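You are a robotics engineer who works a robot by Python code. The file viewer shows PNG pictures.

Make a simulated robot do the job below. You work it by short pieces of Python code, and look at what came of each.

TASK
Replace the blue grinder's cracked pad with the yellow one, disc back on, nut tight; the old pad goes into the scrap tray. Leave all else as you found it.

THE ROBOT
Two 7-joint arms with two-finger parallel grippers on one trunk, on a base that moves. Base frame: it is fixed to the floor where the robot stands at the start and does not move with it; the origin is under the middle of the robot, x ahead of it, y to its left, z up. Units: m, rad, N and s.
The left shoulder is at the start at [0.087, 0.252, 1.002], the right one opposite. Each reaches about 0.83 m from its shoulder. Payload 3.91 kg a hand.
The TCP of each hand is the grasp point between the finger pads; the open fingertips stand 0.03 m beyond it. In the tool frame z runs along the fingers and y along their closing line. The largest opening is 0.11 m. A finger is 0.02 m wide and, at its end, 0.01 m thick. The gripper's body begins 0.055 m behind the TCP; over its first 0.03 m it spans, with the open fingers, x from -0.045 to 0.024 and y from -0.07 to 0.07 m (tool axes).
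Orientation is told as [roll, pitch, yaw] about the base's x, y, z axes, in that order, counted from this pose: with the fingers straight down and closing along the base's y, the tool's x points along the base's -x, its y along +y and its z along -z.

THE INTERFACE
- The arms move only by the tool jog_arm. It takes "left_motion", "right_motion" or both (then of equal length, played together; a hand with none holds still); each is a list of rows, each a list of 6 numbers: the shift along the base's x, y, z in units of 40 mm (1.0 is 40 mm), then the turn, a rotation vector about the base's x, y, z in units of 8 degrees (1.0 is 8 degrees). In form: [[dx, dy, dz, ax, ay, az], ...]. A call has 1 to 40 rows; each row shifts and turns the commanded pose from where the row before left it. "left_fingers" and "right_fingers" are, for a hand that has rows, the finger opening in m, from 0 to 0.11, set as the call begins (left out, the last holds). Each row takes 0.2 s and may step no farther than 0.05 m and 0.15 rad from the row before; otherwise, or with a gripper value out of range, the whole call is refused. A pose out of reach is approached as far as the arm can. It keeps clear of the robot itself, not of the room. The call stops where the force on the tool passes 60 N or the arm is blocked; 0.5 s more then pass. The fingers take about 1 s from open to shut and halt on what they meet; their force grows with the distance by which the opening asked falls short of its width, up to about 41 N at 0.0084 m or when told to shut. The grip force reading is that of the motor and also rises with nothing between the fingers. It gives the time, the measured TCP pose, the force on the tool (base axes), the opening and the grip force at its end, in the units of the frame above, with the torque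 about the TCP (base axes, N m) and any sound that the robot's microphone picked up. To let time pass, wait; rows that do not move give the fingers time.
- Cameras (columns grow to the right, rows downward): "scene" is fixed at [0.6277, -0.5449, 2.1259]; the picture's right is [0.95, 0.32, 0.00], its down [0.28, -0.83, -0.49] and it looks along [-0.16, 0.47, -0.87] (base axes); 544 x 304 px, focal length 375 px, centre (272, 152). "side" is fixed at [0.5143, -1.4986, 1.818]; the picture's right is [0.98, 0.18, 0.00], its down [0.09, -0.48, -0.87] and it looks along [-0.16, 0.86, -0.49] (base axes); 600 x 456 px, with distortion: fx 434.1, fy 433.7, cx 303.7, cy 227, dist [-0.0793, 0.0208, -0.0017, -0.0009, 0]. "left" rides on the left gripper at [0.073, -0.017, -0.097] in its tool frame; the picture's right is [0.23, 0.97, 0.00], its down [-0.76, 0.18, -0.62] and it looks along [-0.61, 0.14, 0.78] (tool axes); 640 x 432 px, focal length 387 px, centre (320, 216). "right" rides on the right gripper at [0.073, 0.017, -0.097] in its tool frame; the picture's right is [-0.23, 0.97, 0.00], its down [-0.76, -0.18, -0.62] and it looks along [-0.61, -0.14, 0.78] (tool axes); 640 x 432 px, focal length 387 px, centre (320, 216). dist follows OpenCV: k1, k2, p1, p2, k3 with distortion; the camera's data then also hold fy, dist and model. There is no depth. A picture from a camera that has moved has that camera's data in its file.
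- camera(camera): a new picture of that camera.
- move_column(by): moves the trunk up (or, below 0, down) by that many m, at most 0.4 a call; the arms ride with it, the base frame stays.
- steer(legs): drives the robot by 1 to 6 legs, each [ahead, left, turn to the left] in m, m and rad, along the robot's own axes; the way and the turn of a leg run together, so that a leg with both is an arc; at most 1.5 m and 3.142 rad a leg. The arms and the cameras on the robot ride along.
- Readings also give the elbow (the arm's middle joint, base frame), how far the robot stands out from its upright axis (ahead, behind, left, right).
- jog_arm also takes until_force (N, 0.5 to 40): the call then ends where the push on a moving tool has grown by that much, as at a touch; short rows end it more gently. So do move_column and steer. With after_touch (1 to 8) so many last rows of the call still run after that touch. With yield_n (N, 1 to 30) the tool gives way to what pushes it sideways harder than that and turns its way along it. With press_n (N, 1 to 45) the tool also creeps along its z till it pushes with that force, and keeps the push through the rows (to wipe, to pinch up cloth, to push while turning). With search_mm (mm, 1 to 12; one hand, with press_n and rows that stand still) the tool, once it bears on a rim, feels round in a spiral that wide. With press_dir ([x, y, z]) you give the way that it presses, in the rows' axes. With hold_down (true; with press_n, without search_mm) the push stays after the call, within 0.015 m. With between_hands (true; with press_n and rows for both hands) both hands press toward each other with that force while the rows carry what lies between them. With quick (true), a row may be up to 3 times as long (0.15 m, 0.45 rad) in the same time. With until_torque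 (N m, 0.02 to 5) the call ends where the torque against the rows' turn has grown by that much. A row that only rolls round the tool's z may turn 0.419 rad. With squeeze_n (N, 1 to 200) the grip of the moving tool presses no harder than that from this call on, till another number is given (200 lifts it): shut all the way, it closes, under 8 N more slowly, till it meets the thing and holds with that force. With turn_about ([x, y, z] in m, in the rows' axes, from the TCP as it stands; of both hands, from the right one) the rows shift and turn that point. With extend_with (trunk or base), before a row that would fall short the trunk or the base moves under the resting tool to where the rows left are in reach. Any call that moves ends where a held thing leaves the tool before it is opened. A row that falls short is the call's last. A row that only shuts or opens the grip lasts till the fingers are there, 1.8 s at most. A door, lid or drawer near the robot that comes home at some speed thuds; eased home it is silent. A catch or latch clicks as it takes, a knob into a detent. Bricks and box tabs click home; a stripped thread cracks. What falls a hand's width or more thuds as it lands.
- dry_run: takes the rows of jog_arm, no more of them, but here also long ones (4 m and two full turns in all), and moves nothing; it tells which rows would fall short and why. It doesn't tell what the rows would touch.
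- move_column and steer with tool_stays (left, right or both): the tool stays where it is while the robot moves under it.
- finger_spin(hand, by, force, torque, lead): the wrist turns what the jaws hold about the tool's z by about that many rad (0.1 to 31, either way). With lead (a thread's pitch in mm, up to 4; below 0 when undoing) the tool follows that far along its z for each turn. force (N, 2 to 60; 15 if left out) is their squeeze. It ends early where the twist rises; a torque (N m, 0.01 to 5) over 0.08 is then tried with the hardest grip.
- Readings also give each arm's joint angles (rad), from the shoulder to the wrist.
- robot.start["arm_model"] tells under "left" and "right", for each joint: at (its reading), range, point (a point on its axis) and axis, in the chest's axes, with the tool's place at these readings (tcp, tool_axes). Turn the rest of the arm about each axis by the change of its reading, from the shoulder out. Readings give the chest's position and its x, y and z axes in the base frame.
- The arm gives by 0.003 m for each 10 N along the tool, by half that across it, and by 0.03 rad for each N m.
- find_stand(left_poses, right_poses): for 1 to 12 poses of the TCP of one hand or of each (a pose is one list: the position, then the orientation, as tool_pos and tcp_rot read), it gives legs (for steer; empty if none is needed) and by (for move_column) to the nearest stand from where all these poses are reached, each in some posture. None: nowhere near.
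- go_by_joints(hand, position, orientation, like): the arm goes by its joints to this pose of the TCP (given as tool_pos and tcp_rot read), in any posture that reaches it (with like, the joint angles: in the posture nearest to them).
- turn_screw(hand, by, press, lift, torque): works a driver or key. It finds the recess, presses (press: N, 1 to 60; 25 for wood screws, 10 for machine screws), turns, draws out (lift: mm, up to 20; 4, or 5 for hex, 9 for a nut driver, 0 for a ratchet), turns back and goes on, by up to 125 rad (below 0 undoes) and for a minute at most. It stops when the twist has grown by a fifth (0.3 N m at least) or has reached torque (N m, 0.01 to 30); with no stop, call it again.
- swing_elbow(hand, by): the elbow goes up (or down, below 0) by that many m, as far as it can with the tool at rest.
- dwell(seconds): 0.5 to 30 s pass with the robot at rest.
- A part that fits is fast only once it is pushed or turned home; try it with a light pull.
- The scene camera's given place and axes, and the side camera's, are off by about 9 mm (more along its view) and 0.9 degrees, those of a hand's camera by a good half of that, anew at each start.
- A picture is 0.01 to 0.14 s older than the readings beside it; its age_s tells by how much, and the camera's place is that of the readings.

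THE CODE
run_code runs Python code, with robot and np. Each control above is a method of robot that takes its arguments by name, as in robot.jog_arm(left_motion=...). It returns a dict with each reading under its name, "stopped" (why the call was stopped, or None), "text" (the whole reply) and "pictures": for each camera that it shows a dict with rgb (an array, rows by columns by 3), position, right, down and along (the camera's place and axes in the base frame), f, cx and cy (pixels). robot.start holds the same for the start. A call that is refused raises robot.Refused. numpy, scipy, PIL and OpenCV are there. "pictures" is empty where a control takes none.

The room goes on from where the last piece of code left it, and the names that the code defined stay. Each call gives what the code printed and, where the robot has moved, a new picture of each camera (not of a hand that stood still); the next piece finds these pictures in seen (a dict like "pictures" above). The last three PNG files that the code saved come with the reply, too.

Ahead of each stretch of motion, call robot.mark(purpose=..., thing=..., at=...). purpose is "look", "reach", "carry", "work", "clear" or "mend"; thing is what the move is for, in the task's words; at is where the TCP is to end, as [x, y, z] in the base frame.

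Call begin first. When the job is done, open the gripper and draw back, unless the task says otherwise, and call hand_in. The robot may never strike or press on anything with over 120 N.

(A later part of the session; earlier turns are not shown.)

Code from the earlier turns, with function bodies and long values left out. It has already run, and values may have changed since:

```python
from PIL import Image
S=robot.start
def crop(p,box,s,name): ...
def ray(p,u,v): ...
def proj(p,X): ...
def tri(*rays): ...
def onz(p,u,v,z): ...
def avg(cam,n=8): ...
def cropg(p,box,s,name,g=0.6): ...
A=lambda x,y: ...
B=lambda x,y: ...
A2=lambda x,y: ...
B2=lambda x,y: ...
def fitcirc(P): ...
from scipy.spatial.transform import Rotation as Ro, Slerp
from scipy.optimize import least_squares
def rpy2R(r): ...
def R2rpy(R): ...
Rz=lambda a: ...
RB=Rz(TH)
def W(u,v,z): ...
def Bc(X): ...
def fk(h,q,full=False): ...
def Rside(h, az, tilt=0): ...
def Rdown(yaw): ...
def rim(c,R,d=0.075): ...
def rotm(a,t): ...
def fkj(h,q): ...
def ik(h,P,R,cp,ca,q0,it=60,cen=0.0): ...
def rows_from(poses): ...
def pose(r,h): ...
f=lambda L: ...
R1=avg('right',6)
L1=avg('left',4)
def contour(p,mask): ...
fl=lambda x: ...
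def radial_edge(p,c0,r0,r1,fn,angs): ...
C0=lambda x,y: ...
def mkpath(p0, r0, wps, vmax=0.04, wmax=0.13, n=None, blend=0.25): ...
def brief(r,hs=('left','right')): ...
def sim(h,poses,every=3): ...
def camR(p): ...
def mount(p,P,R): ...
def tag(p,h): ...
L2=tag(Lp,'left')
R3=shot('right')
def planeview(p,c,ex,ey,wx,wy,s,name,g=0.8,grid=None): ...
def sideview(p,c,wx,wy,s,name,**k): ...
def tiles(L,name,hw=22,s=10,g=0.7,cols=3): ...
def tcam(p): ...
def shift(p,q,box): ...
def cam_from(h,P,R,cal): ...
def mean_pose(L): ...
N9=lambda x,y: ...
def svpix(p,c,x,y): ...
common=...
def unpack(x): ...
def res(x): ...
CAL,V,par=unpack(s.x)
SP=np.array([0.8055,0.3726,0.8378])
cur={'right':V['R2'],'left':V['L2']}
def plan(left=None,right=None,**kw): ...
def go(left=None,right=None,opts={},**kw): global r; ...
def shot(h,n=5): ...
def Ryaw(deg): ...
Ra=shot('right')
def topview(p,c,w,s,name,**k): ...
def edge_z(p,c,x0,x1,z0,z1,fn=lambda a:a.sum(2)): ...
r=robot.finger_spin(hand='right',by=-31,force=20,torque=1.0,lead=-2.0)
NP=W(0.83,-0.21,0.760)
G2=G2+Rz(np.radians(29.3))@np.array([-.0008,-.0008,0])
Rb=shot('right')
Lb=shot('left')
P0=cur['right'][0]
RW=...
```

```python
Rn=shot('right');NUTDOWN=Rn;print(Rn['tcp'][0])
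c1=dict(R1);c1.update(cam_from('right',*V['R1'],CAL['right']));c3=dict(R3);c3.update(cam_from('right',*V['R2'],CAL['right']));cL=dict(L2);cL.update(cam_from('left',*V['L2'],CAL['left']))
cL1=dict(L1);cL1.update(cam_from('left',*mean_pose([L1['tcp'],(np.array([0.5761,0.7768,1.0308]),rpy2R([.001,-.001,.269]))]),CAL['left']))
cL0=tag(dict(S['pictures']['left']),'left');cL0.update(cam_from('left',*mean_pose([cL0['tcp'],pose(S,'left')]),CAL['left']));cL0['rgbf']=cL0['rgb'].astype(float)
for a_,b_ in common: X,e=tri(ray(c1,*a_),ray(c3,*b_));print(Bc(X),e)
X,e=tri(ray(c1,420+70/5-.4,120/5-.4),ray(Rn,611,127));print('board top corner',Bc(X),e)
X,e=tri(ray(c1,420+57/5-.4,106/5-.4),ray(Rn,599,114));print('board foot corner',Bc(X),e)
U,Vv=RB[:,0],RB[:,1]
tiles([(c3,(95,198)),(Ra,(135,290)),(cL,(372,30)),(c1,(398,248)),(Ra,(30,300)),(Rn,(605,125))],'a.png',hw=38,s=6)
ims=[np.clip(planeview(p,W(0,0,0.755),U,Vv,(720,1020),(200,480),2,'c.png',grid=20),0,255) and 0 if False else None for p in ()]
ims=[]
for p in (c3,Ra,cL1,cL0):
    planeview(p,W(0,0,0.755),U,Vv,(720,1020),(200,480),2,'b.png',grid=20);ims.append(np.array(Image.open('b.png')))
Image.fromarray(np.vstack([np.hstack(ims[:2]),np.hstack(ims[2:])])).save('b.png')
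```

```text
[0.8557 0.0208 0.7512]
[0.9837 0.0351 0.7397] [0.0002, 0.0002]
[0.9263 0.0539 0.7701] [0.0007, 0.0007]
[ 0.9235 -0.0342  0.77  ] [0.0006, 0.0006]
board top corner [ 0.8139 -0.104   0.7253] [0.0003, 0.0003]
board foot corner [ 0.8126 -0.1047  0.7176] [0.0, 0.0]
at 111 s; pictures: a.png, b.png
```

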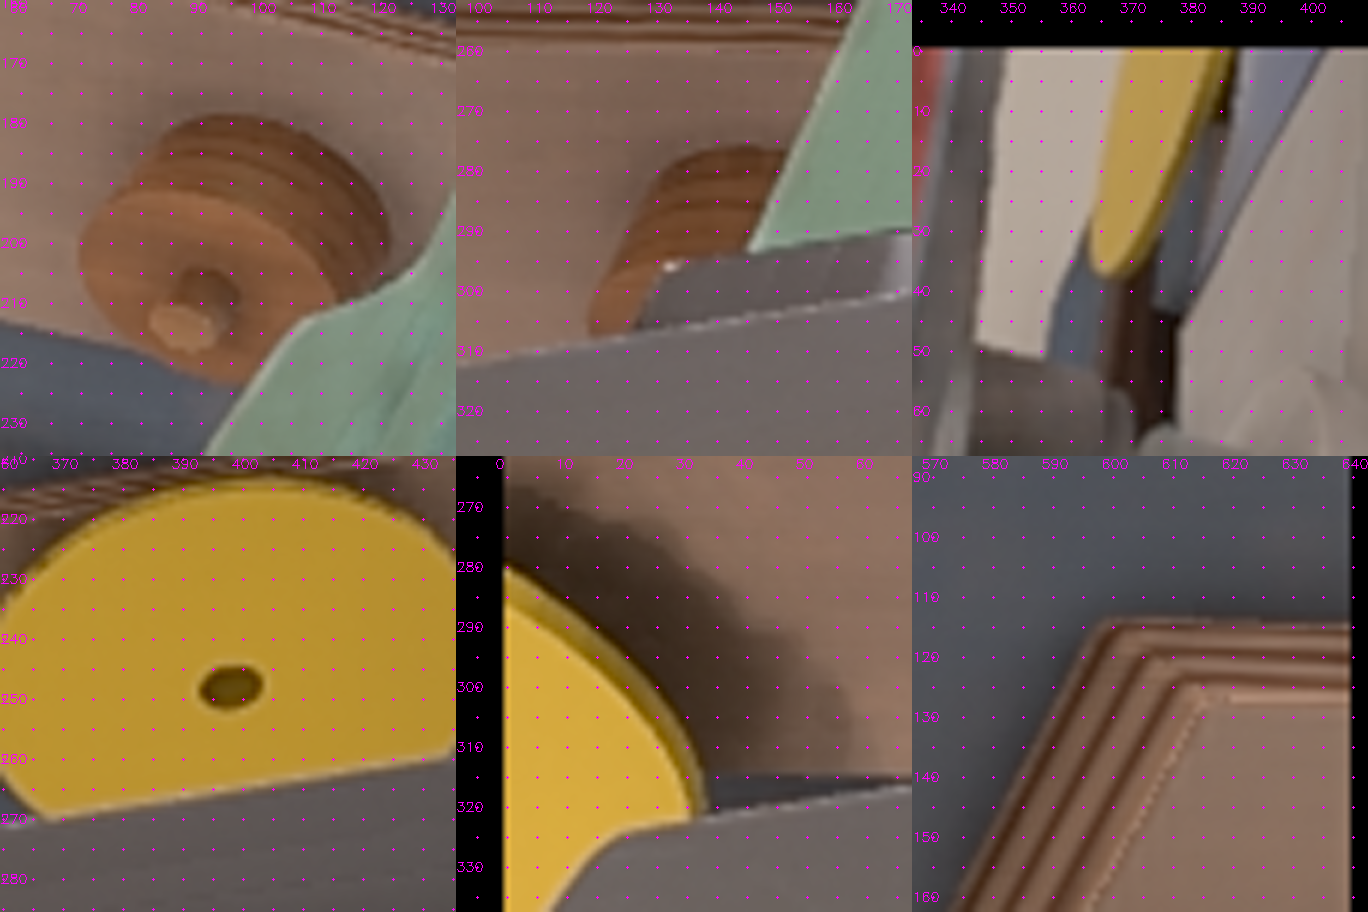

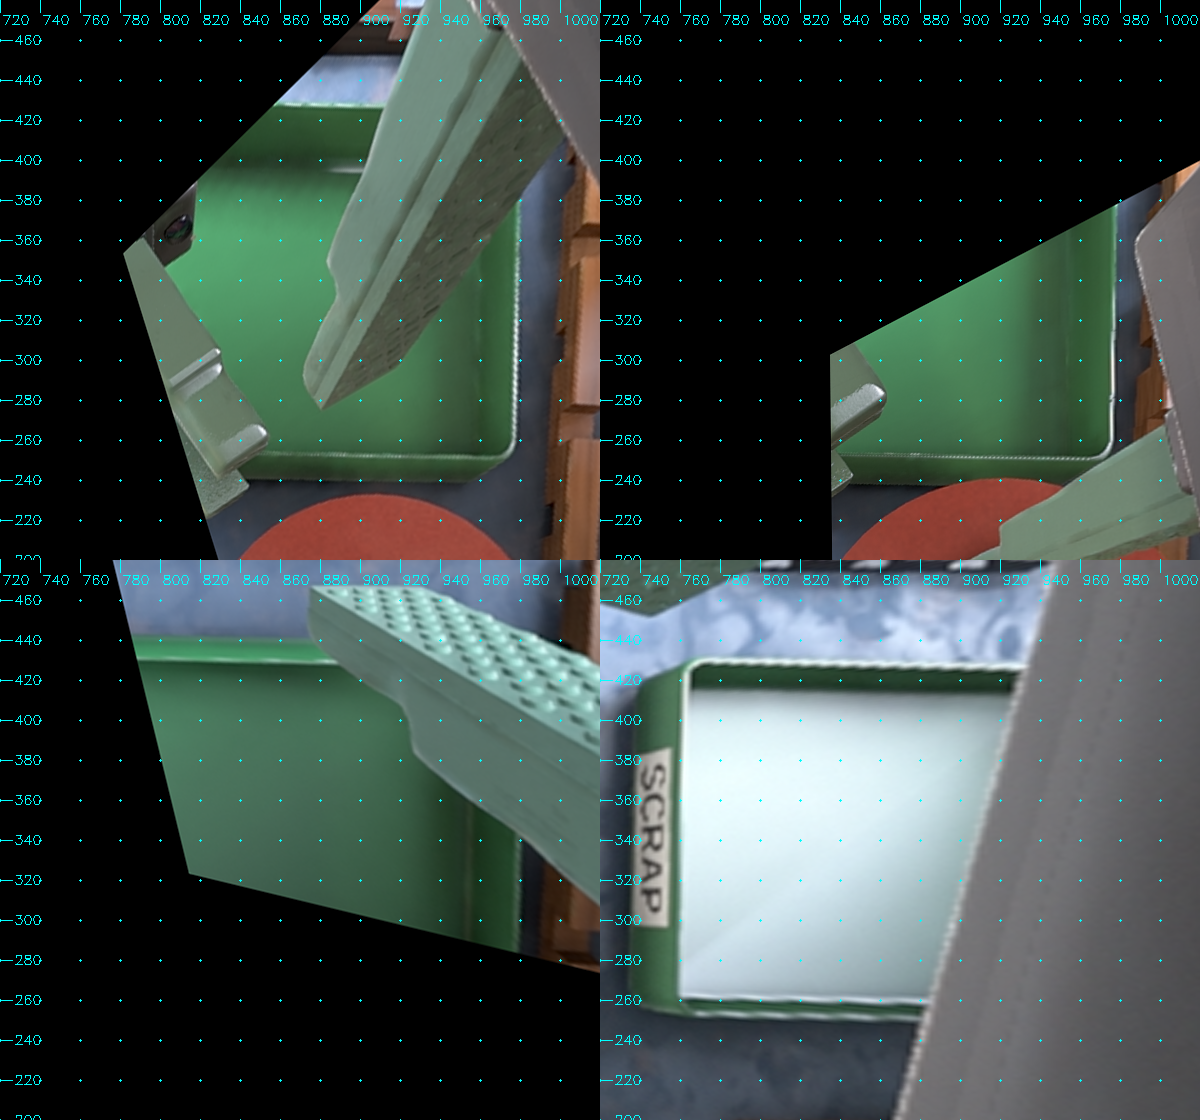

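```python
ZT=0.719
pts=[(c1,q) for q in [(380,219.5),(390,216),(400,215),(410,215.3),(420,217.8),(430,223.5),(441,243),(356.2,248),(370,224.5),(362,266)]]+[(Ra,q) for q in [(0,285.5),(10,293),(20,301.5),(27,311),(30,319)]]+[(cL,q) for q in [(368.2,1),(365.5,15),(363.5,28),(366,36.8),(373,27),(378,15),(382.5,1)]]
def rs(x):
    o=[]
    t=np.linspace(0,2*np.pi,1500);C=np.c_[x[0]+x[3]*np.cos(t),x[1]+x[3]*np.sin(t),x[2]+0*t]
    for p,q in pts:
        o.append(np.linalg.norm(proj(p,C)-q,axis=1).min()*np.sign(np.linalg.norm(onz(p,*q,x[2])[:2]-x[:2])-x[3]))
    return np.r_[o,proj(c1,x[:3])[0]-[398,248.1]]
s=least_squares(rs,[1.085,.125,.755,.0575],x_scale=.001,diff_step=1e-4);print(s.x,Bc(s.x[:3]),s.fun.round(1));YP=s.x[:3].copy()
for z in (.74,.745,.75): print(z,'post top',Bc(onz(c3,91.5,208,z)),fitcirc([onz(c3,*q,z) for q in [(70,202),(84,191.3),(100,194.5),(112,208),(94,223.3),(76,215)]]))
for z in (.727,.731): print(z,'post foot',fitcirc([onz(c3,*q,z) for q in [(84,183),(95,178.5),(108,181.5),(118,191),(121.3,200),(119,206)]]))
for z in (.75,.755,.76): print(z,'pin',onz(c3,87.3,214,z))
planeview(c1,W(0,0,0.727),U,Vv,(740,1240),(-380,20),2.5,'a.png',grid=20)
sideview(cL,YP,(-90,30),(-50,30),9,'b.png',grid=10)
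PADZ=SP[2]-0.0035
Rr=Rside('right',35);C=np.r_[SP[:2],PADZ]
Pn=cur['right'][0]
RW=[(Pn+[0,0,.05],cur['right'][1]),(W(0.80,-0.09,0.87),Ro.from_matrix([Ryaw(29.1),Rr]).mean().as_matrix()),(rim(C,Rr,.15)+[0,0,.012],Rr),(rim(C,Rr,.115),Rr)]
pl=plan(right=RW,blend=.4,vmax=.025,wmax=.14);print(len(pl['right_motion']),robot.dry_run(**pl)['text'])
sim('right',mkpath(*cur['right'],RW,blend=.4,vmax=.025,wmax=.14))
```

```text
[1.0855 0.126  0.7556 0.058 ] [ 1.0794 -0.1706  0.7556] [ 0.2  0.5  0.1 -0.  -0.3 -0.9 -0.3 -0.8  0.7  0.1  0.5  0.   0.4  0.
 -0.5  0.5  0.3  0.6  0.5  0.2  0.1 -0.4 -0.1  0.1]
0.74 post top [ 1.0967 -0.0188  0.74  ] (array([1.0611, 0.2771]), np.float64(0.021167402870474875))
0.745 post top [ 1.0919 -0.0164  0.745 ] (array([1.0559, 0.2781]), np.float64(0.02082737654591017))
0.75 post top [ 1.0871 -0.0139  0.75  ] (array([1.0506, 0.2792]), np.float64(0.02048735022131947))
0.727 post foot (array([1.0509, 0.2789]), np.float64(0.019434705897279917))
0.731 post foot (array([1.047 , 0.2797]), np.float64(0.01919496455684142))
0.75 pin [1.061  0.2771 0.75  ]
0.755 pin [1.0555 0.2782 0.755 ]
0.76 pin [1.0501 0.2793 0.76  ]
20 right hand would fall short: row 14, 15, 16, 17 (row 14: joint 4 at its end (1 is at the shoulder); short by 0.005 m and 0.017 rad; another posture of the arm reaches the last pose; with extend_with the robot looks for a place from which the rows are in reach)
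0 [ 2.13  1.15 -1.69  1.86  1.5  -1.41  0.48] 0.0 el [ 0.58 -0.39  0.99] wr [ 0.83 -0.21  0.94] tcp [ 0.829 -0.21   0.751]
3 [ 2.2   1.17 -1.65  1.89  1.57 -1.49  0.49] 0.0 el [ 0.58 -0.39  1.01] wr [ 0.83 -0.21  0.99] tcp [ 0.828 -0.208  0.797]
6 [ 2.19  1.27 -1.56  2.03  1.7  -1.27  0.68] 0.0 el [ 0.54 -0.41  1.01] wr [ 0.79 -0.22  1.01] tcp [ 0.817 -0.162  0.829]
9 [ 2.14  1.38 -1.53  2.21  1.71 -0.91  0.94] 0.0 el [ 0.51 -0.42  1.  ] wr [ 0.74 -0.21  1.  ] tcp [ 0.805 -0.111  0.855]
12 [ 2.04  1.42 -1.57  2.42  1.26 -0.49  1.51] 0.0 el [ 0.5  -0.42  0.99] wr [ 0.69 -0.18  0.96] tcp [ 0.788 -0.054  0.863]
15 [ 1.53  1.28 -1.36  2.48 -0.1  -0.55  2.73] 0.048 el [ 0.52 -0.41  0.94] wr [ 0.63 -0.12  0.9 ] tcp [0.769 0.006 0.854]
18 [ 1.18  0.94 -1.26  2.48 -0.65 -0.83  2.97] 0.019 el [ 0.54 -0.35  0.82] wr [ 0.61 -0.05  0.84] tcp [0.764 0.063 0.842]
20 [ 1.21  0.87 -1.26  2.45 -0.63 -0.81  2.96] 0.0 el [ 0.56 -0.33  0.82] wr [ 0.63 -0.03  0.83] tcp [0.782 0.076 0.834]
at 111 s; pictures: scene, side, a.png, b.png
```

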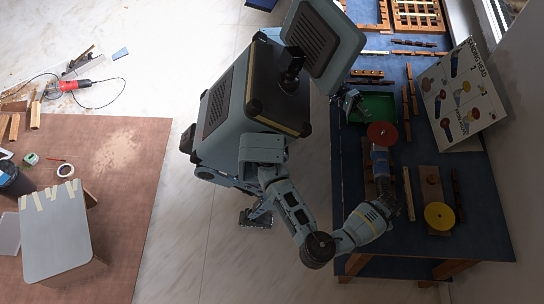

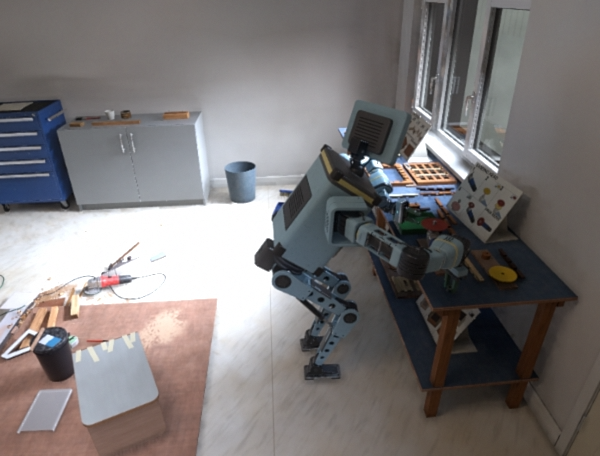

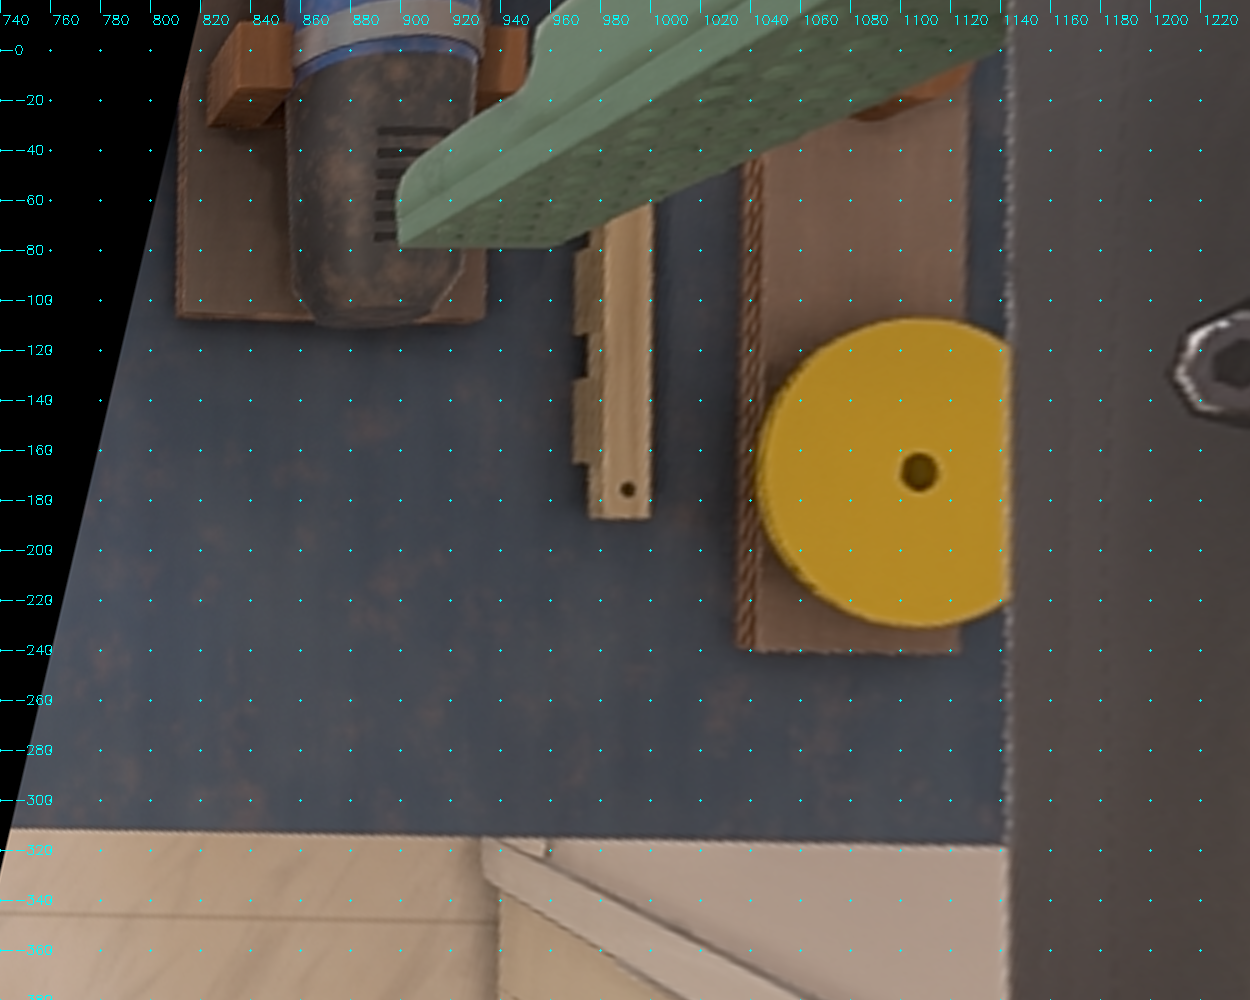

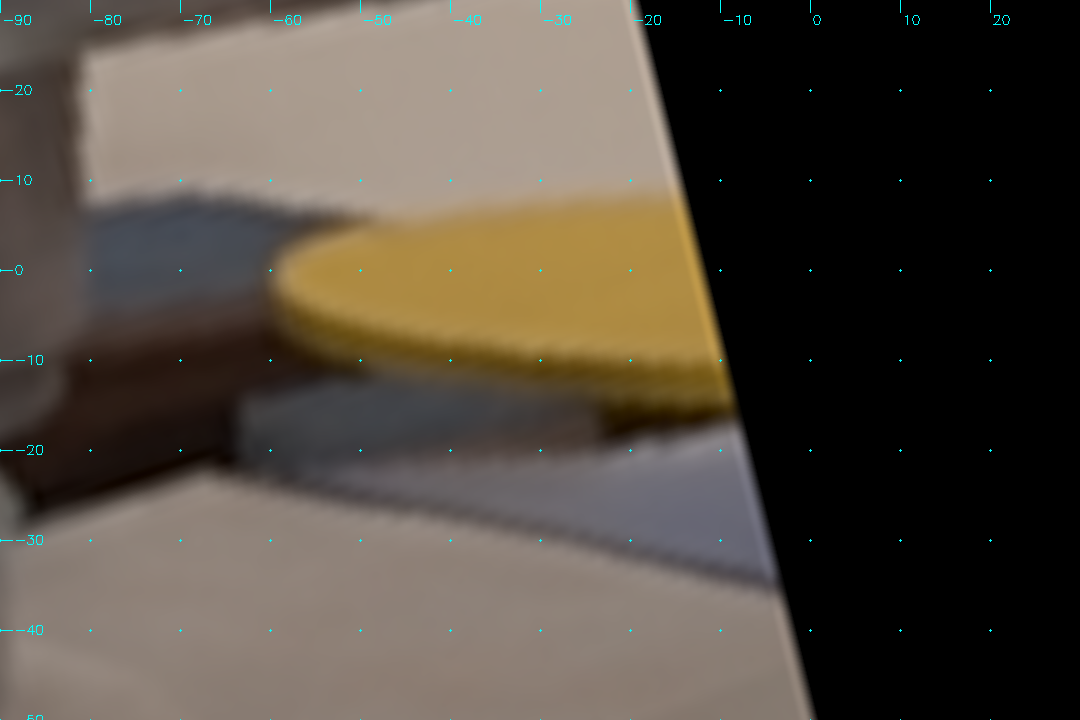

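```python
FL=np.diag([-1.,-1,1])
def mid(A,B,t=.5): return Slerp([0,1],Ro.from_matrix([A,B]))(t).as_matrix()
for flip in (0,1):
    Rs=lambda az,t=0:Rside('right',az,t)@(FL if flip else np.eye(3))
    Rr=Rs(42);Rt=Rs(45,35);Ry=Rs(40,25);TRc=W(0.88,0.345,0.757);Yc=YP-[0,0,.002]
    RW=[(Pn+[0,0,.05],cur['right'][1]),(W(0.815,-0.06,0.88),mid(Ryaw(29.1),Rr,.55)),(rim(C,Rr,.115),Rr)]
    rest=[(rim(C,Rr,.0725),Rr),(rim(C,Rr,.0725)+[0,0,.06],Rr),(rim(TRc,Rt,.0725)+[0,0,.06],Rt),(rim(TRc,Rt,.0725),Rt),(rim(TRc,Rt,.12)+[0,0,.02],Rt),(W(0.82,0.12,0.92),Rs(42,30)),(rim(Yc,Ry,.14)+[0,0,.08],Ry),(rim(Yc,Ry,.0725),Ry),(rim(Yc,Ry,.0725)+[0,0,.12],Ry),(rim(C,Rr,.0725)+[0,0,.07],Rr),(rim(C,Rr,.0725),Rr),(rim(C,Rr,.115),Rr)]
    ps=mkpath(*cur['right'],RW,blend=.4,vmax=.025,wmax=.14)
    print('flip',flip,len(ps),robot.dry_run(right_motion=rows_from(ps+rest))['text'])
    sim('right',ps+mkpath(*ps[-1],rest,blend=.1),every=4)
```

```text
flip 0 19 every row is in reach
0 [ 2.13  1.15 -1.69  1.86  1.5  -1.41  0.48] 0.0 el [ 0.58 -0.39  0.99] wr [ 0.83 -0.21  0.94] tcp [ 0.829 -0.21   0.751]
4 [ 2.21  1.18 -1.61  1.91  1.62 -1.45  0.54] 0.0 el [ 0.57 -0.39  1.01] wr [ 0.82 -0.21  1.  ] tcp [ 0.827 -0.193  0.811]
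8 [ 2.16  1.29 -1.52  2.09  1.77 -1.05  0.82] 0.0 el [ 0.54 -0.41  1.  ] wr [ 0.78 -0.21  1.01] tcp [ 0.82  -0.114  0.852]
12 [ 2.04  1.32 -1.55  2.32  1.42 -0.47  1.38] 0.0 el [ 0.53 -0.41  0.99] wr [ 0.72 -0.17  0.97] tcp [ 0.81  -0.035  0.868]
16 [ 1.16  1.03 -1.02  2.42 -0.17 -0.47  2.66] 0.0 el [ 0.53 -0.37  0.85] wr [ 0.66 -0.09  0.86] tcp [0.794 0.045 0.842]
20 [ 1.02  0.85 -0.95  2.37 -0.37 -0.5   2.71] 0.0 el [ 0.53 -0.33  0.79] wr [ 0.66 -0.05  0.83] tcp [0.8   0.074 0.834]
24 [ 1.47  0.63 -1.16  2.34  0.06 -0.89  2.55] 0.0 el [ 0.64 -0.27  0.83] wr [0.69 0.02 0.92] tcp [0.826 0.149 0.885]
28 [ 1.76  0.11 -1.29  1.89  0.49 -1.26  2.44] 0.0 el [ 0.73 -0.1   0.87] wr [0.73 0.19 0.96] tcp [0.838 0.302 0.856]
32 [ 1.72  0.28 -1.26  2.13  0.49 -1.32  2.47] 0.0 el [ 0.72 -0.16  0.87] wr [0.7  0.13 0.97] tcp [0.813 0.241 0.862]
36 [ 1.73  0.73 -1.05  2.36  0.73 -1.18  2.37] 0.0 el [ 0.66 -0.3   0.9 ] wr [ 0.71 -0.01  1.01] tcp [0.83  0.097 0.918]
40 [ 1.66  1.13 -0.98  2.17  1.13 -0.73  1.93] 0.0 el [ 0.57 -0.39  0.94] wr [ 0.77 -0.16  1.  ] tcp [ 0.893 -0.047  0.908]
44 [ 1.62  1.25 -0.95  1.75  1.85 -0.62  1.09] 0.0 el [ 0.54 -0.4   0.95] wr [ 0.83 -0.3   0.98] tcp [ 0.956 -0.192  0.897]
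48 [ 1.52  1.04 -0.91  1.36  2.03 -0.64  0.67] 0.0 el [ 0.58 -0.37  0.9 ] wr [ 0.89 -0.33  0.89] tcp [ 1.017 -0.223  0.812]
52 [ 1.73  1.06 -0.96  1.43  1.92 -0.72  0.91] 0.0 el [ 0.59 -0.37  0.94] wr [ 0.89 -0.32  0.98] tcp [ 1.025 -0.207  0.904]
56 [ 1.65  1.17 -1.09  2.01  1.16 -0.31  1.79] 0.0 el [ 0.56 -0.39  0.94] wr [ 0.8  -0.2   0.95] tcp [ 0.936 -0.076  0.904]
60 [ 1.19  0.83 -0.78  2.35  0.25 -0.6   2.34] 0.0 el [ 0.57 -0.33  0.82] wr [ 0.71 -0.07  0.91] tcp [0.848 0.056 0.904]
64 [ 0.85  0.74 -0.75  2.37 -0.1  -0.46  2.35] 0.0 el [ 0.5  -0.31  0.76] wr [ 0.66 -0.05  0.83] tcp [0.8   0.074 0.834]
65 [ 0.8   0.77 -0.72  2.4  -0.11 -0.45  2.36] 0.0 el [ 0.49 -0.31  0.76] wr [ 0.65 -0.06  0.83] tcp [0.791 0.065 0.834]
flip 1 23 right hand would fall short: row 12, 13, 14, 15, 16, 17, 18, 19, 20, 21, 22, 23, 24 (row 12: joint 4 at its end (1 is at the shoulder); short by 0.003 m and 0.017 rad; another posture of the arm reaches the last pose; with extend_with the robot looks for a place from which the rows are in reach)
0 [ 2.13  1.15 -1.69  1.86  1.5  -1.41  0.48] 0.0 el [ 0.58 -0.39  0.99] wr [ 0.83 -0.21  0.94] tcp [ 0.829 -0.21   0.751]
4 [ 2.23  1.17 -1.64  1.98  1.49 -1.49  0.49] 0.0 el [ 0.57 -0.39  1.01] wr [ 0.81 -0.19  1.  ] tcp [ 0.827 -0.196  0.809]
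8 [ 2.26  1.18 -1.64  2.31  1.12 -1.38  0.5 ] 0.0 el [ 0.57 -0.39  1.01] wr [ 0.73 -0.13  1.01] tcp [ 0.822 -0.135  0.841]
12 [ 2.22  1.15 -1.68  2.48  0.64 -1.3   0.46] 0.023 el [ 0.58 -0.39  1.01] wr [ 0.67 -0.09  0.99] tcp [ 0.816 -0.074  0.867]
16 [ 2.07  1.09 -1.82  2.48 -0.02 -1.16  0.38] 0.059 el [ 0.59 -0.38  0.98] wr [ 0.64 -0.07  0.93] tcp [ 0.806 -0.012  0.863]
20 [ 1.9   0.99 -1.92  2.45 -0.68 -0.91  0.34] 0.0 el [ 0.61 -0.36  0.94] wr [ 0.64 -0.06  0.85] tcp [0.794 0.05  0.84 ]
24 [ 1.88  0.93 -1.92  2.37 -0.81 -0.85  0.35] 0.0 el [ 0.63 -0.35  0.93] wr [ 0.66 -0.05  0.83] tcp [0.8   0.074 0.834]
28 [ 2.16  0.66 -1.88  2.34 -0.21 -0.94  0.15] 0.0 el [ 0.7  -0.28  0.99] wr [0.69 0.02 0.92] tcp [0.826 0.149 0.885]
32 [ 2.39  0.09 -1.89  1.89  0.63 -0.88 -0.05] 0.0 el [ 0.75 -0.1   1.06] wr [0.73 0.19 0.96] tcp [0.838 0.302 0.856]
36 [ 2.41  0.27 -1.9   2.13  0.54 -0.95  0.01] 0.0 el [ 0.74 -0.16  1.07] wr [0.7  0.13 0.97] tcp [0.813 0.241 0.862]
40 [ 2.58  0.77 -1.97  2.36  0.58 -0.76 -0.14] 0.0 el [ 0.66 -0.31  1.09] wr [ 0.71 -0.01  1.01] tcp [0.83  0.097 0.918]
44 [ 2.79  1.09 -2.32  2.17  0.82 -0.28 -0.62] 0.0 el [ 0.57 -0.38  1.09] wr [ 0.77 -0.16  1.  ] tcp [ 0.893 -0.047  0.908]
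48 [ 2.85  1.18 -2.49  1.75 -0.28  0.28  0.36] 0.0 el [ 0.55 -0.4   1.08] wr [ 0.83 -0.3   0.98] tcp [ 0.956 -0.192  0.897]
52 [ 2.3   1.06 -2.1   1.36 -0.    0.41 -0.03] 0.0 el [ 0.6  -0.37  1.01] wr [ 0.89 -0.33  0.89] tcp [ 1.017 -0.223  0.812]
56 [ 2.62  1.03 -2.29  1.43 -0.1   0.42  0.22] 0.0 el [ 0.6  -0.37  1.07] wr [ 0.89 -0.32  0.98] tcp [ 1.025 -0.207  0.904]
60 [ 2.41  1.17 -2.01  2.01 -0.11 -0.1   0.11] 0.0 el [ 0.57 -0.39  1.03] wr [ 0.8  -0.2   0.95] tcp [ 0.936 -0.076  0.904]
64 [ 2.03  1.01 -1.73  2.35 -0.38 -0.64  0.18] 0.0 el [ 0.62 -0.36  0.97] wr [ 0.71 -0.07  0.91] tcp [0.848 0.056 0.904]
68 [ 1.74  0.95 -1.77  2.37 -0.78 -0.78  0.26] 0.0 el [ 0.61 -0.35  0.91] wr [ 0.66 -0.05  0.83] tcp [0.8   0.074 0.834]
69 [ 1.73  0.99 -1.77  2.4  -0.8  -0.78  0.27] 0.0 el [ 0.6  -0.36  0.91] wr [ 0.65 -0.06  0.83] tcp [0.791 0.065 0.834]
at 111 s; pictures: scene, side
```

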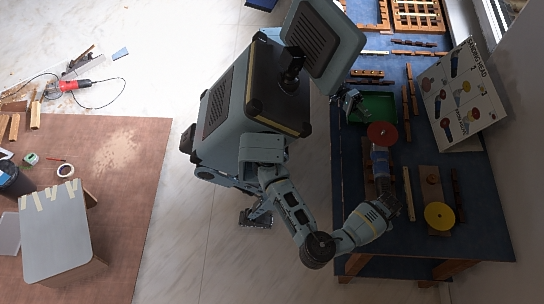

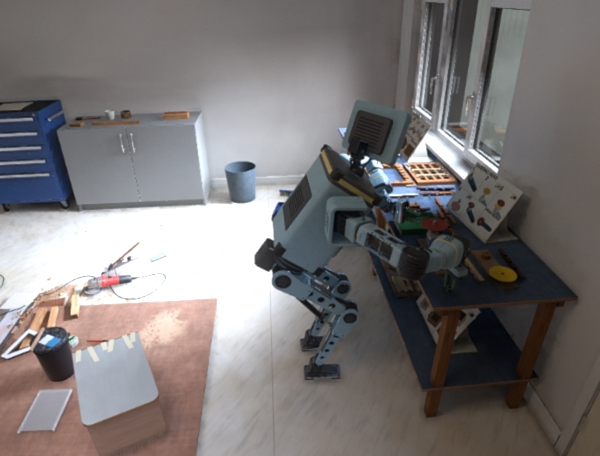

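```python
def box(x,y,z,st=.008):
    g=[np.linspace(a,b,max(2,int((b-a)/st)+1)) for a,b in (x,y,z)];return np.stack(np.meshgrid(*g),-1).reshape(-1,3)
def parts(h,w):
    s=1 if h=='right' else -1
    f=np.r_[box((-.01,.01),(w/2,w/2+.01),(.01,.03),.004),box((-.01,.01),(w/2,w/2+.017),(-.055,.01))]
    return dict(fing=np.r_[f,f*[1,-1,1]],body=box((-.045,.024),(-.07,.07),(-.085,-.055)),back=box((-.05,.04),(-.06,.06),(-.23,-.085),.015),cam=box((.055,.095),(s*.017-.02,s*.017+.02),(-.125,-.08)))
OBS=dict(table=((.73,1.36),(-.315,2),(.6,.72)),grinder=((.837,.912),(-.11,.18),(.7,.803)),blocks=((.817,.93),(-.037,.056),(.7,.771)),tray_r=((.76,.978),(.25,.254),(.7,.755)),tray_l=((.76,.978),(.426,.43),(.7,.755)),tray_n=((.758,.762),(.25,.43),(.7,.755)),tray_f=((.976,.98),(.25,.43),(.7,.755)),stick=((.968,.995),(-.19,.047),(.7,.74)),board=((1.043,1.127),(-.24,.07),(.7,.728)),nut=((.811,.849),(-.229,-.191),(.7,.734)),spindle=((.869,.883),(.135,.149),(.7,.857)))
def clear(h,poses,w,extra=None,lim=.025):
    pp=parts(h,w)
    if extra is not None: pp['held']=extra
    out={}
    for i,(P,R) in enumerate(poses):
        for n,X in pp.items():
            Y=(X@R.T+P)@RB
            for o,b in OBS.items():
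                b=np.array(b);e=np.maximum(b[:,0]-Y,Y-b[:,1]);d=(np.linalg.norm(np.maximum(e,0),axis=1)+np.minimum(e.max(1),0)).min()
                if d<out.get((n,o),(lim,))[0]: out[n,o]=(round(float(d),4),i)
    print(h,out)
Rr=Rside('right',40)
RW=[(Pn+[0,0,.06],cur['right'][1]),(W(0.80,-0.06,0.875),mid(Ryaw(29.1),Rr,.55)),(rim(C,Rr,.112),Rr)]
Rl=Rside('left',-55);CD=SP+[.0002,0,-.0008]
LW=[(rim(CD,Rl,.1),Rl),(rim(CD,Rl,.089),Rl)]
clear('right',mkpath(*cur['right'],RW,blend=.4,vmax=.025,wmax=.14),.055);clear('left',mkpath(*cur['left'],LW),.016)
print(robot.dry_run(**plan(left=LW,right=RW,blend=.4,vmax=.025,wmax=.14))['text'])
```

```text
right {('fing', 'table'): (0.0015, 0), ('fing', 'nut'): (0.0052, 1), ('body', 'grinder'): (0.0219, 0), ('fing', 'grinder'): (0.0159, 6), ('fing', 'blocks'): (0.0249, 17)}
left {('body', 'tray_r'): (0.0119, 1), ('body', 'tray_n'): (0.0085, 0), ('back', 'tray_n'): (0.0184, 0), ('fing', 'grinder'): (0.0169, 2)}
every row is in reach
at 111 s; pictures: scene, side
```

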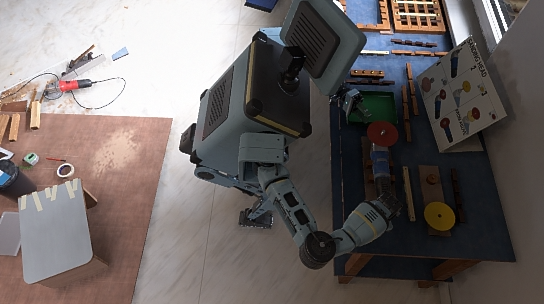

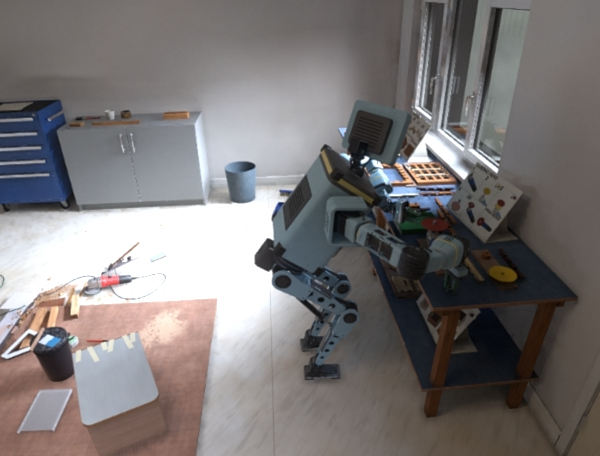

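```python
robot.mark(purpose='clear',thing='nut',at=fl(Pn+[0,0,.06]))
r=robot.jog_arm(right_motion=[[0]*6],right_fingers=0.05);brief(r,['right'])
NUTFREE=shot('right')
RW=[(Pn+[0,0,.075],cur['right'][1]),(W(0.80,-0.06,0.88),mid(Ryaw(29.1),Rr,.55)),(rim(C,Rr,.112),Rr)]
robot.mark(purpose='reach',thing='disc',at=fl(LW[-1][0]))
go(left=LW,right=RW,blend=.4,vmax=.022,wmax=.12,opts=dict(left_fingers=0.016))
Rb=shot('right');Lb=shot('left');print(Rb['tcp'][0]-cur['right'][0],Lb['tcp'][0]-cur['left'][0])
sideview(Lb,SP,(-70,55),(-35,35),9,'a.png',grid=10)
sideview(Rb,SP,(-90,70),(-45,35),8,'b.png',grid=10);
```

```text
t 111.4 stopped: None
right [0.8546, 0.0204, 0.7514] [0.001, 0.0, 0.511] F [-0.4, 0.3, 0.1] M [0.0, -0.02, 0.02] w 0.0501 0.1 q [2.129, 1.143, -1.691, 1.855, 1.497, -1.41, 0.475] el [ 0.58  -0.385  0.991]
>> left_mean force: [-0.17, 0.38, -0.09]
>> right_mean force: [0.2, -0.32, -0.04]
>> right joints allow a turn about the tool's z of: [2.443, -3.491]
t 116.1 stopped: None
left [0.7377, 0.4288, 0.8383] [-1.571, 0.001, 0.88] F [0.4, -0.3, 0.6] M [0.02, 0.01, -0.01] w 0.0164 0.1 q [-0.862, 2.365, 0.855, 2.208, 2.068, 0.763, 0.866] el [0.676 0.626 1.008]
right [0.7432, 0.279, 0.8326] [1.566, 0.006, -0.599] F [0.1, 0.5, 0.2] M [0.02, -0.02, -0.01] w 0.0501 0.0 q [0.89, 0.801, -0.841, 2.402, -0.298, -0.52, 2.571] el [ 0.505 -0.318  0.771]
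>> left joints allow a turn about the tool's z of: [4.014, -2.269]
>> right joints allow a turn about the tool's z of: [2.094, -6.283]
left read-aim mm [ 0.8 -0.3  1.3] rot [-0.001  0.    -0.003]
right read-aim mm [ 1.  -1.2 -1.7] rot [-0.001  0.008  0.001]
[ 0.0008 -0.0004 -0.002 ] [ 0.0001 -0.0005  0.0007]
at 116 s; pictures: scene, right, left, side, a.png, b.png
```

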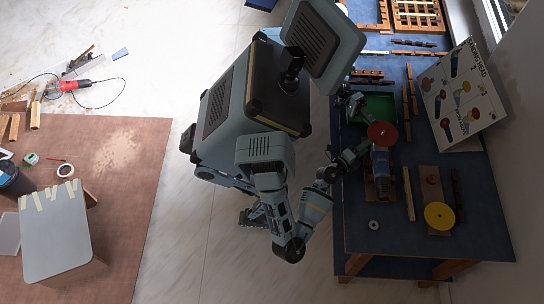

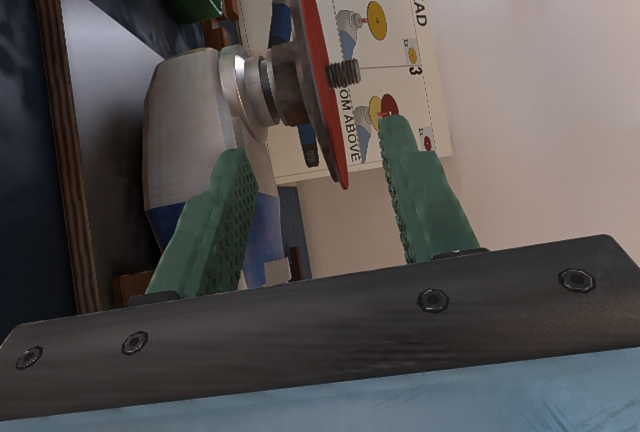

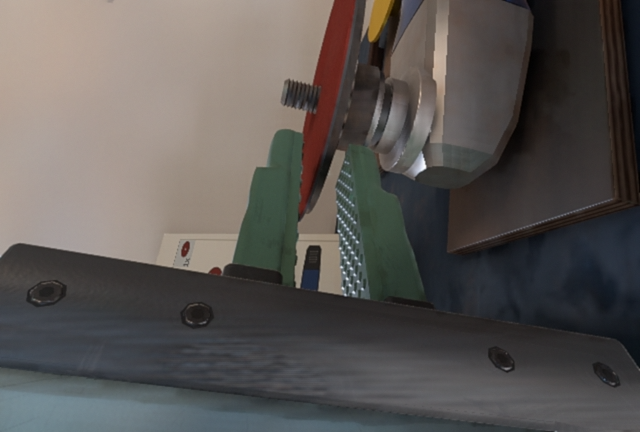

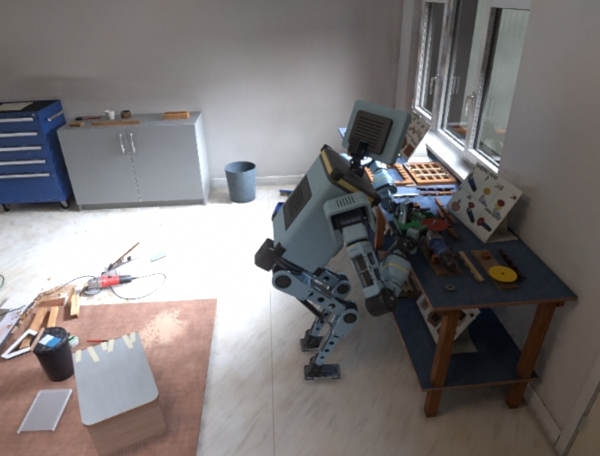

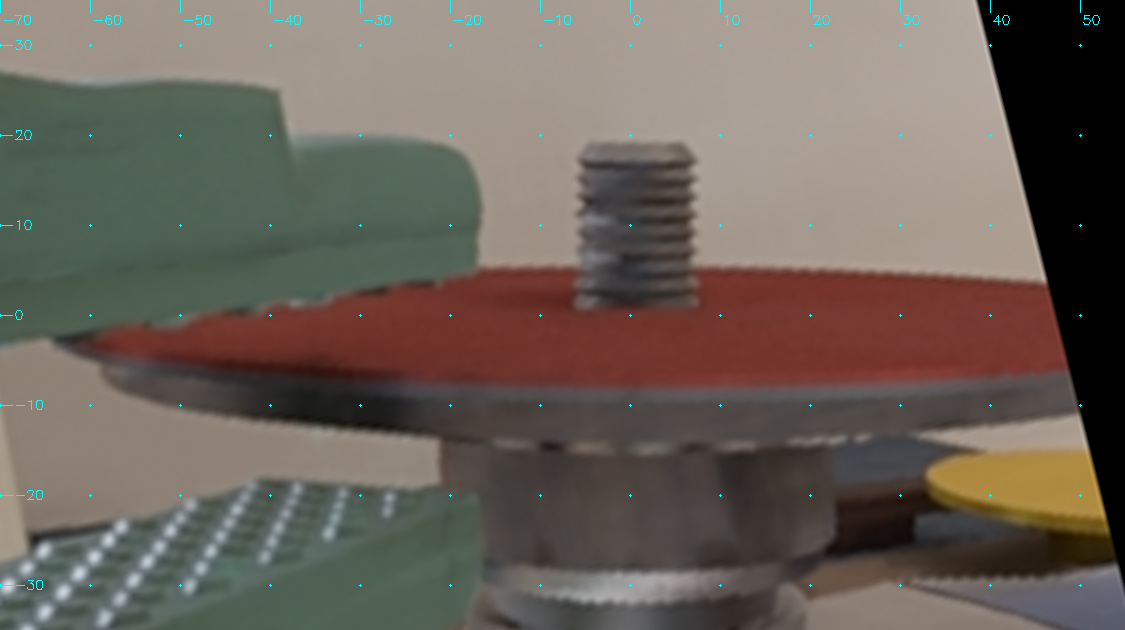

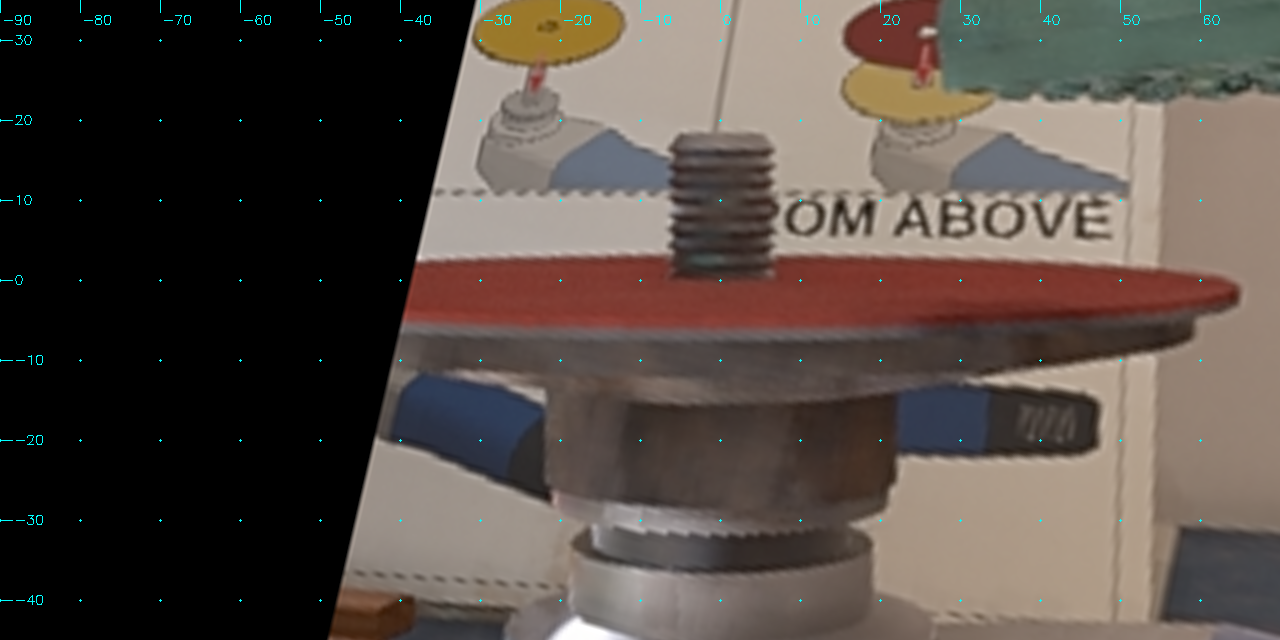

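```python
DISC0=(Rb,Lb)
robot.mark(purpose='reach',thing='disc',at=fl(rim(CD,Rl,.0885)))
go(left=[(rim(CD,Rl,.0885),Rl)],n=3,opts=dict(left_fingers=0.0))
Rb=shot('right');Lb=shot('left');print(Lb['tcp'][0]-cur['left'][0])
sideview(Lb,SP,(-70,55),(-35,35),9,'a.png',grid=10)
sideview(Rb,SP,(-50,70),(-45,35),8,'b.png',grid=10);
```

```text
t 117.2 stopped: None
left [0.7371, 0.4288, 0.8372] [-1.572, 0.002, 0.881] F [0.4, 1.0, 1.5] M [-0.07, -0.02, 0.01] w 0.001 40.8 q [-0.866, 2.368, 0.855, 2.206, 2.068, 0.768, 0.864] el [0.675 0.624 1.008]
>> left joints allow a turn about the tool's z of: [4.014, -2.269]
left read-aim mm [-0.2  0.   0.2] rot [-0.002  0.    -0.002]
[-0.001  -0.0003  0.    ]
at 117 s; pictures: scene, left, side, a.png, b.png
```

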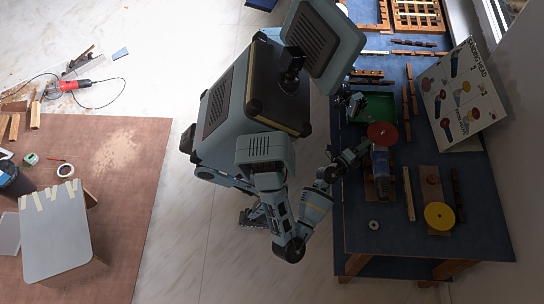

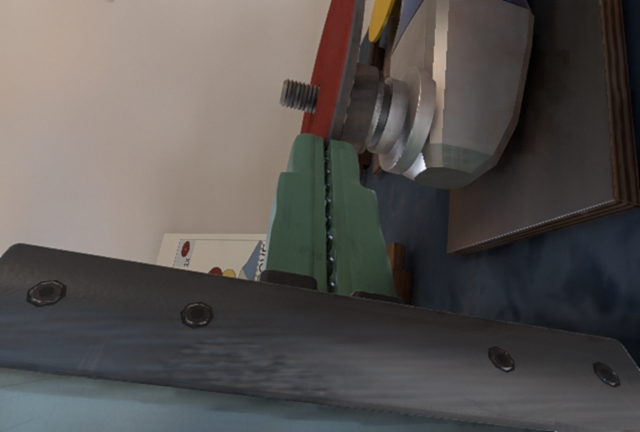

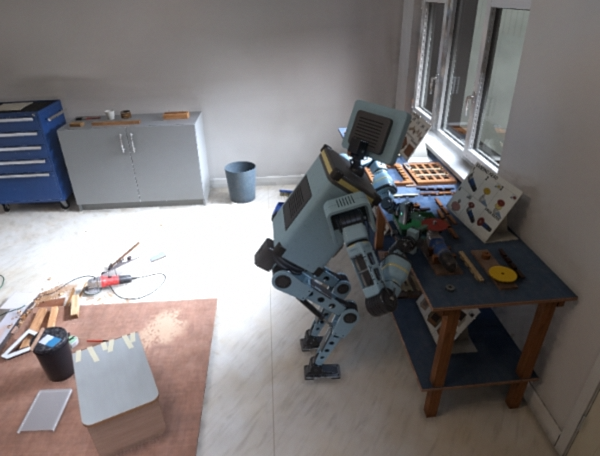

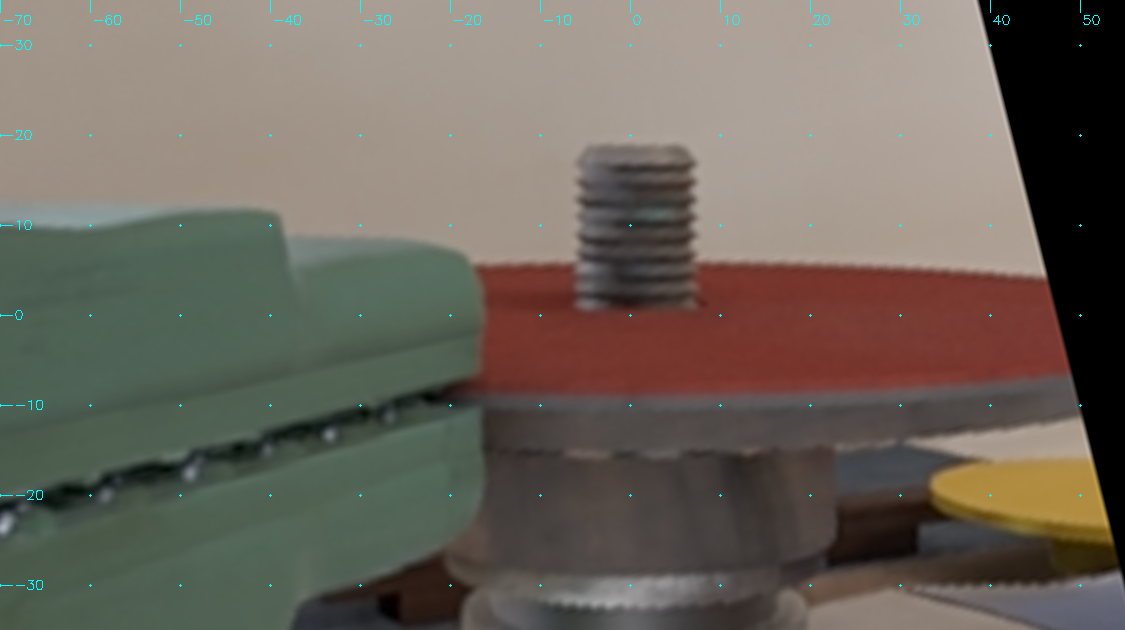

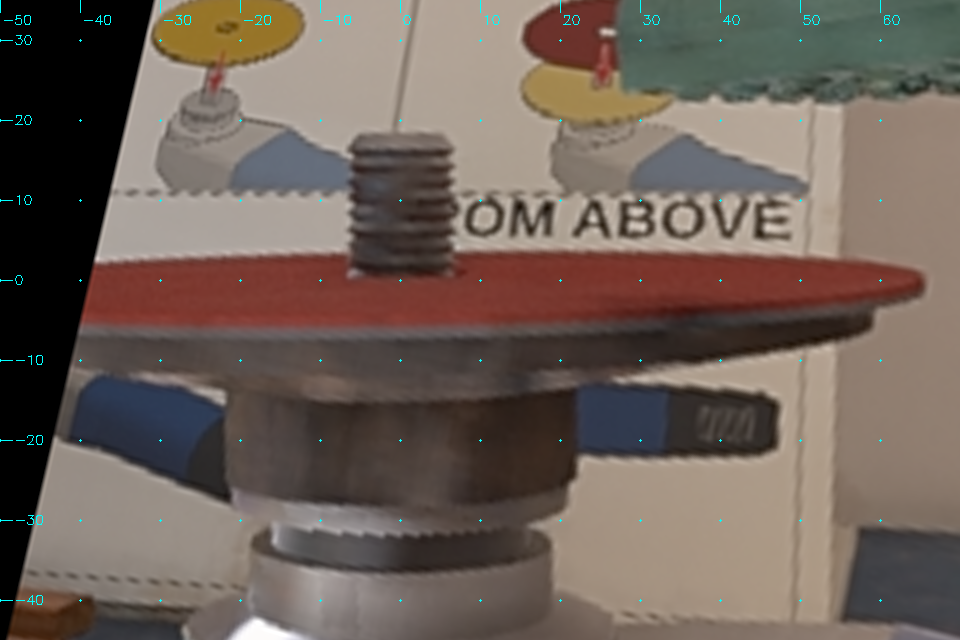

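```python
DISC1=(Rb,Lb);LSEAT=cur['left']
robot.mark(purpose='carry',thing='disc',at=fl(LSEAT[0]+[0,0,.027]))
go(left=[(LSEAT[0]+[0,0,.027],Rl)],vmax=.0016,opts=dict(until_force=3.5))
Rb=shot('right');Lb=shot('left');print(Lb['tcp'][0]-cur['left'][0])
sideview(Lb,SP,(-70,55),(-20,50),9,'a.png',grid=10)
sideview(Rb,SP,(-50,70),(-30,50),8,'b.png',grid=10);
```

```text
t 121.2 stopped: None
left [0.7366, 0.4291, 0.864] [-1.568, 0.003, 0.881] F [-0.5, -0.6, -1.0] M [0.02, 0.03, 0.0] w 0.001 40.6 q [-0.789, 2.349, 0.862, 2.25, 2.14, 0.737, 0.848] el [0.669 0.63  1.025]
>> left joints allow a turn about the tool's z of: [4.014, -2.443]
left read-aim mm [-0.7  0.3  0. ] rot [-0.001  0.004 -0.002]
[-0.0009 -0.0001 -0.0003]
at 121 s; pictures: scene, left, side, a.png, b.png
```

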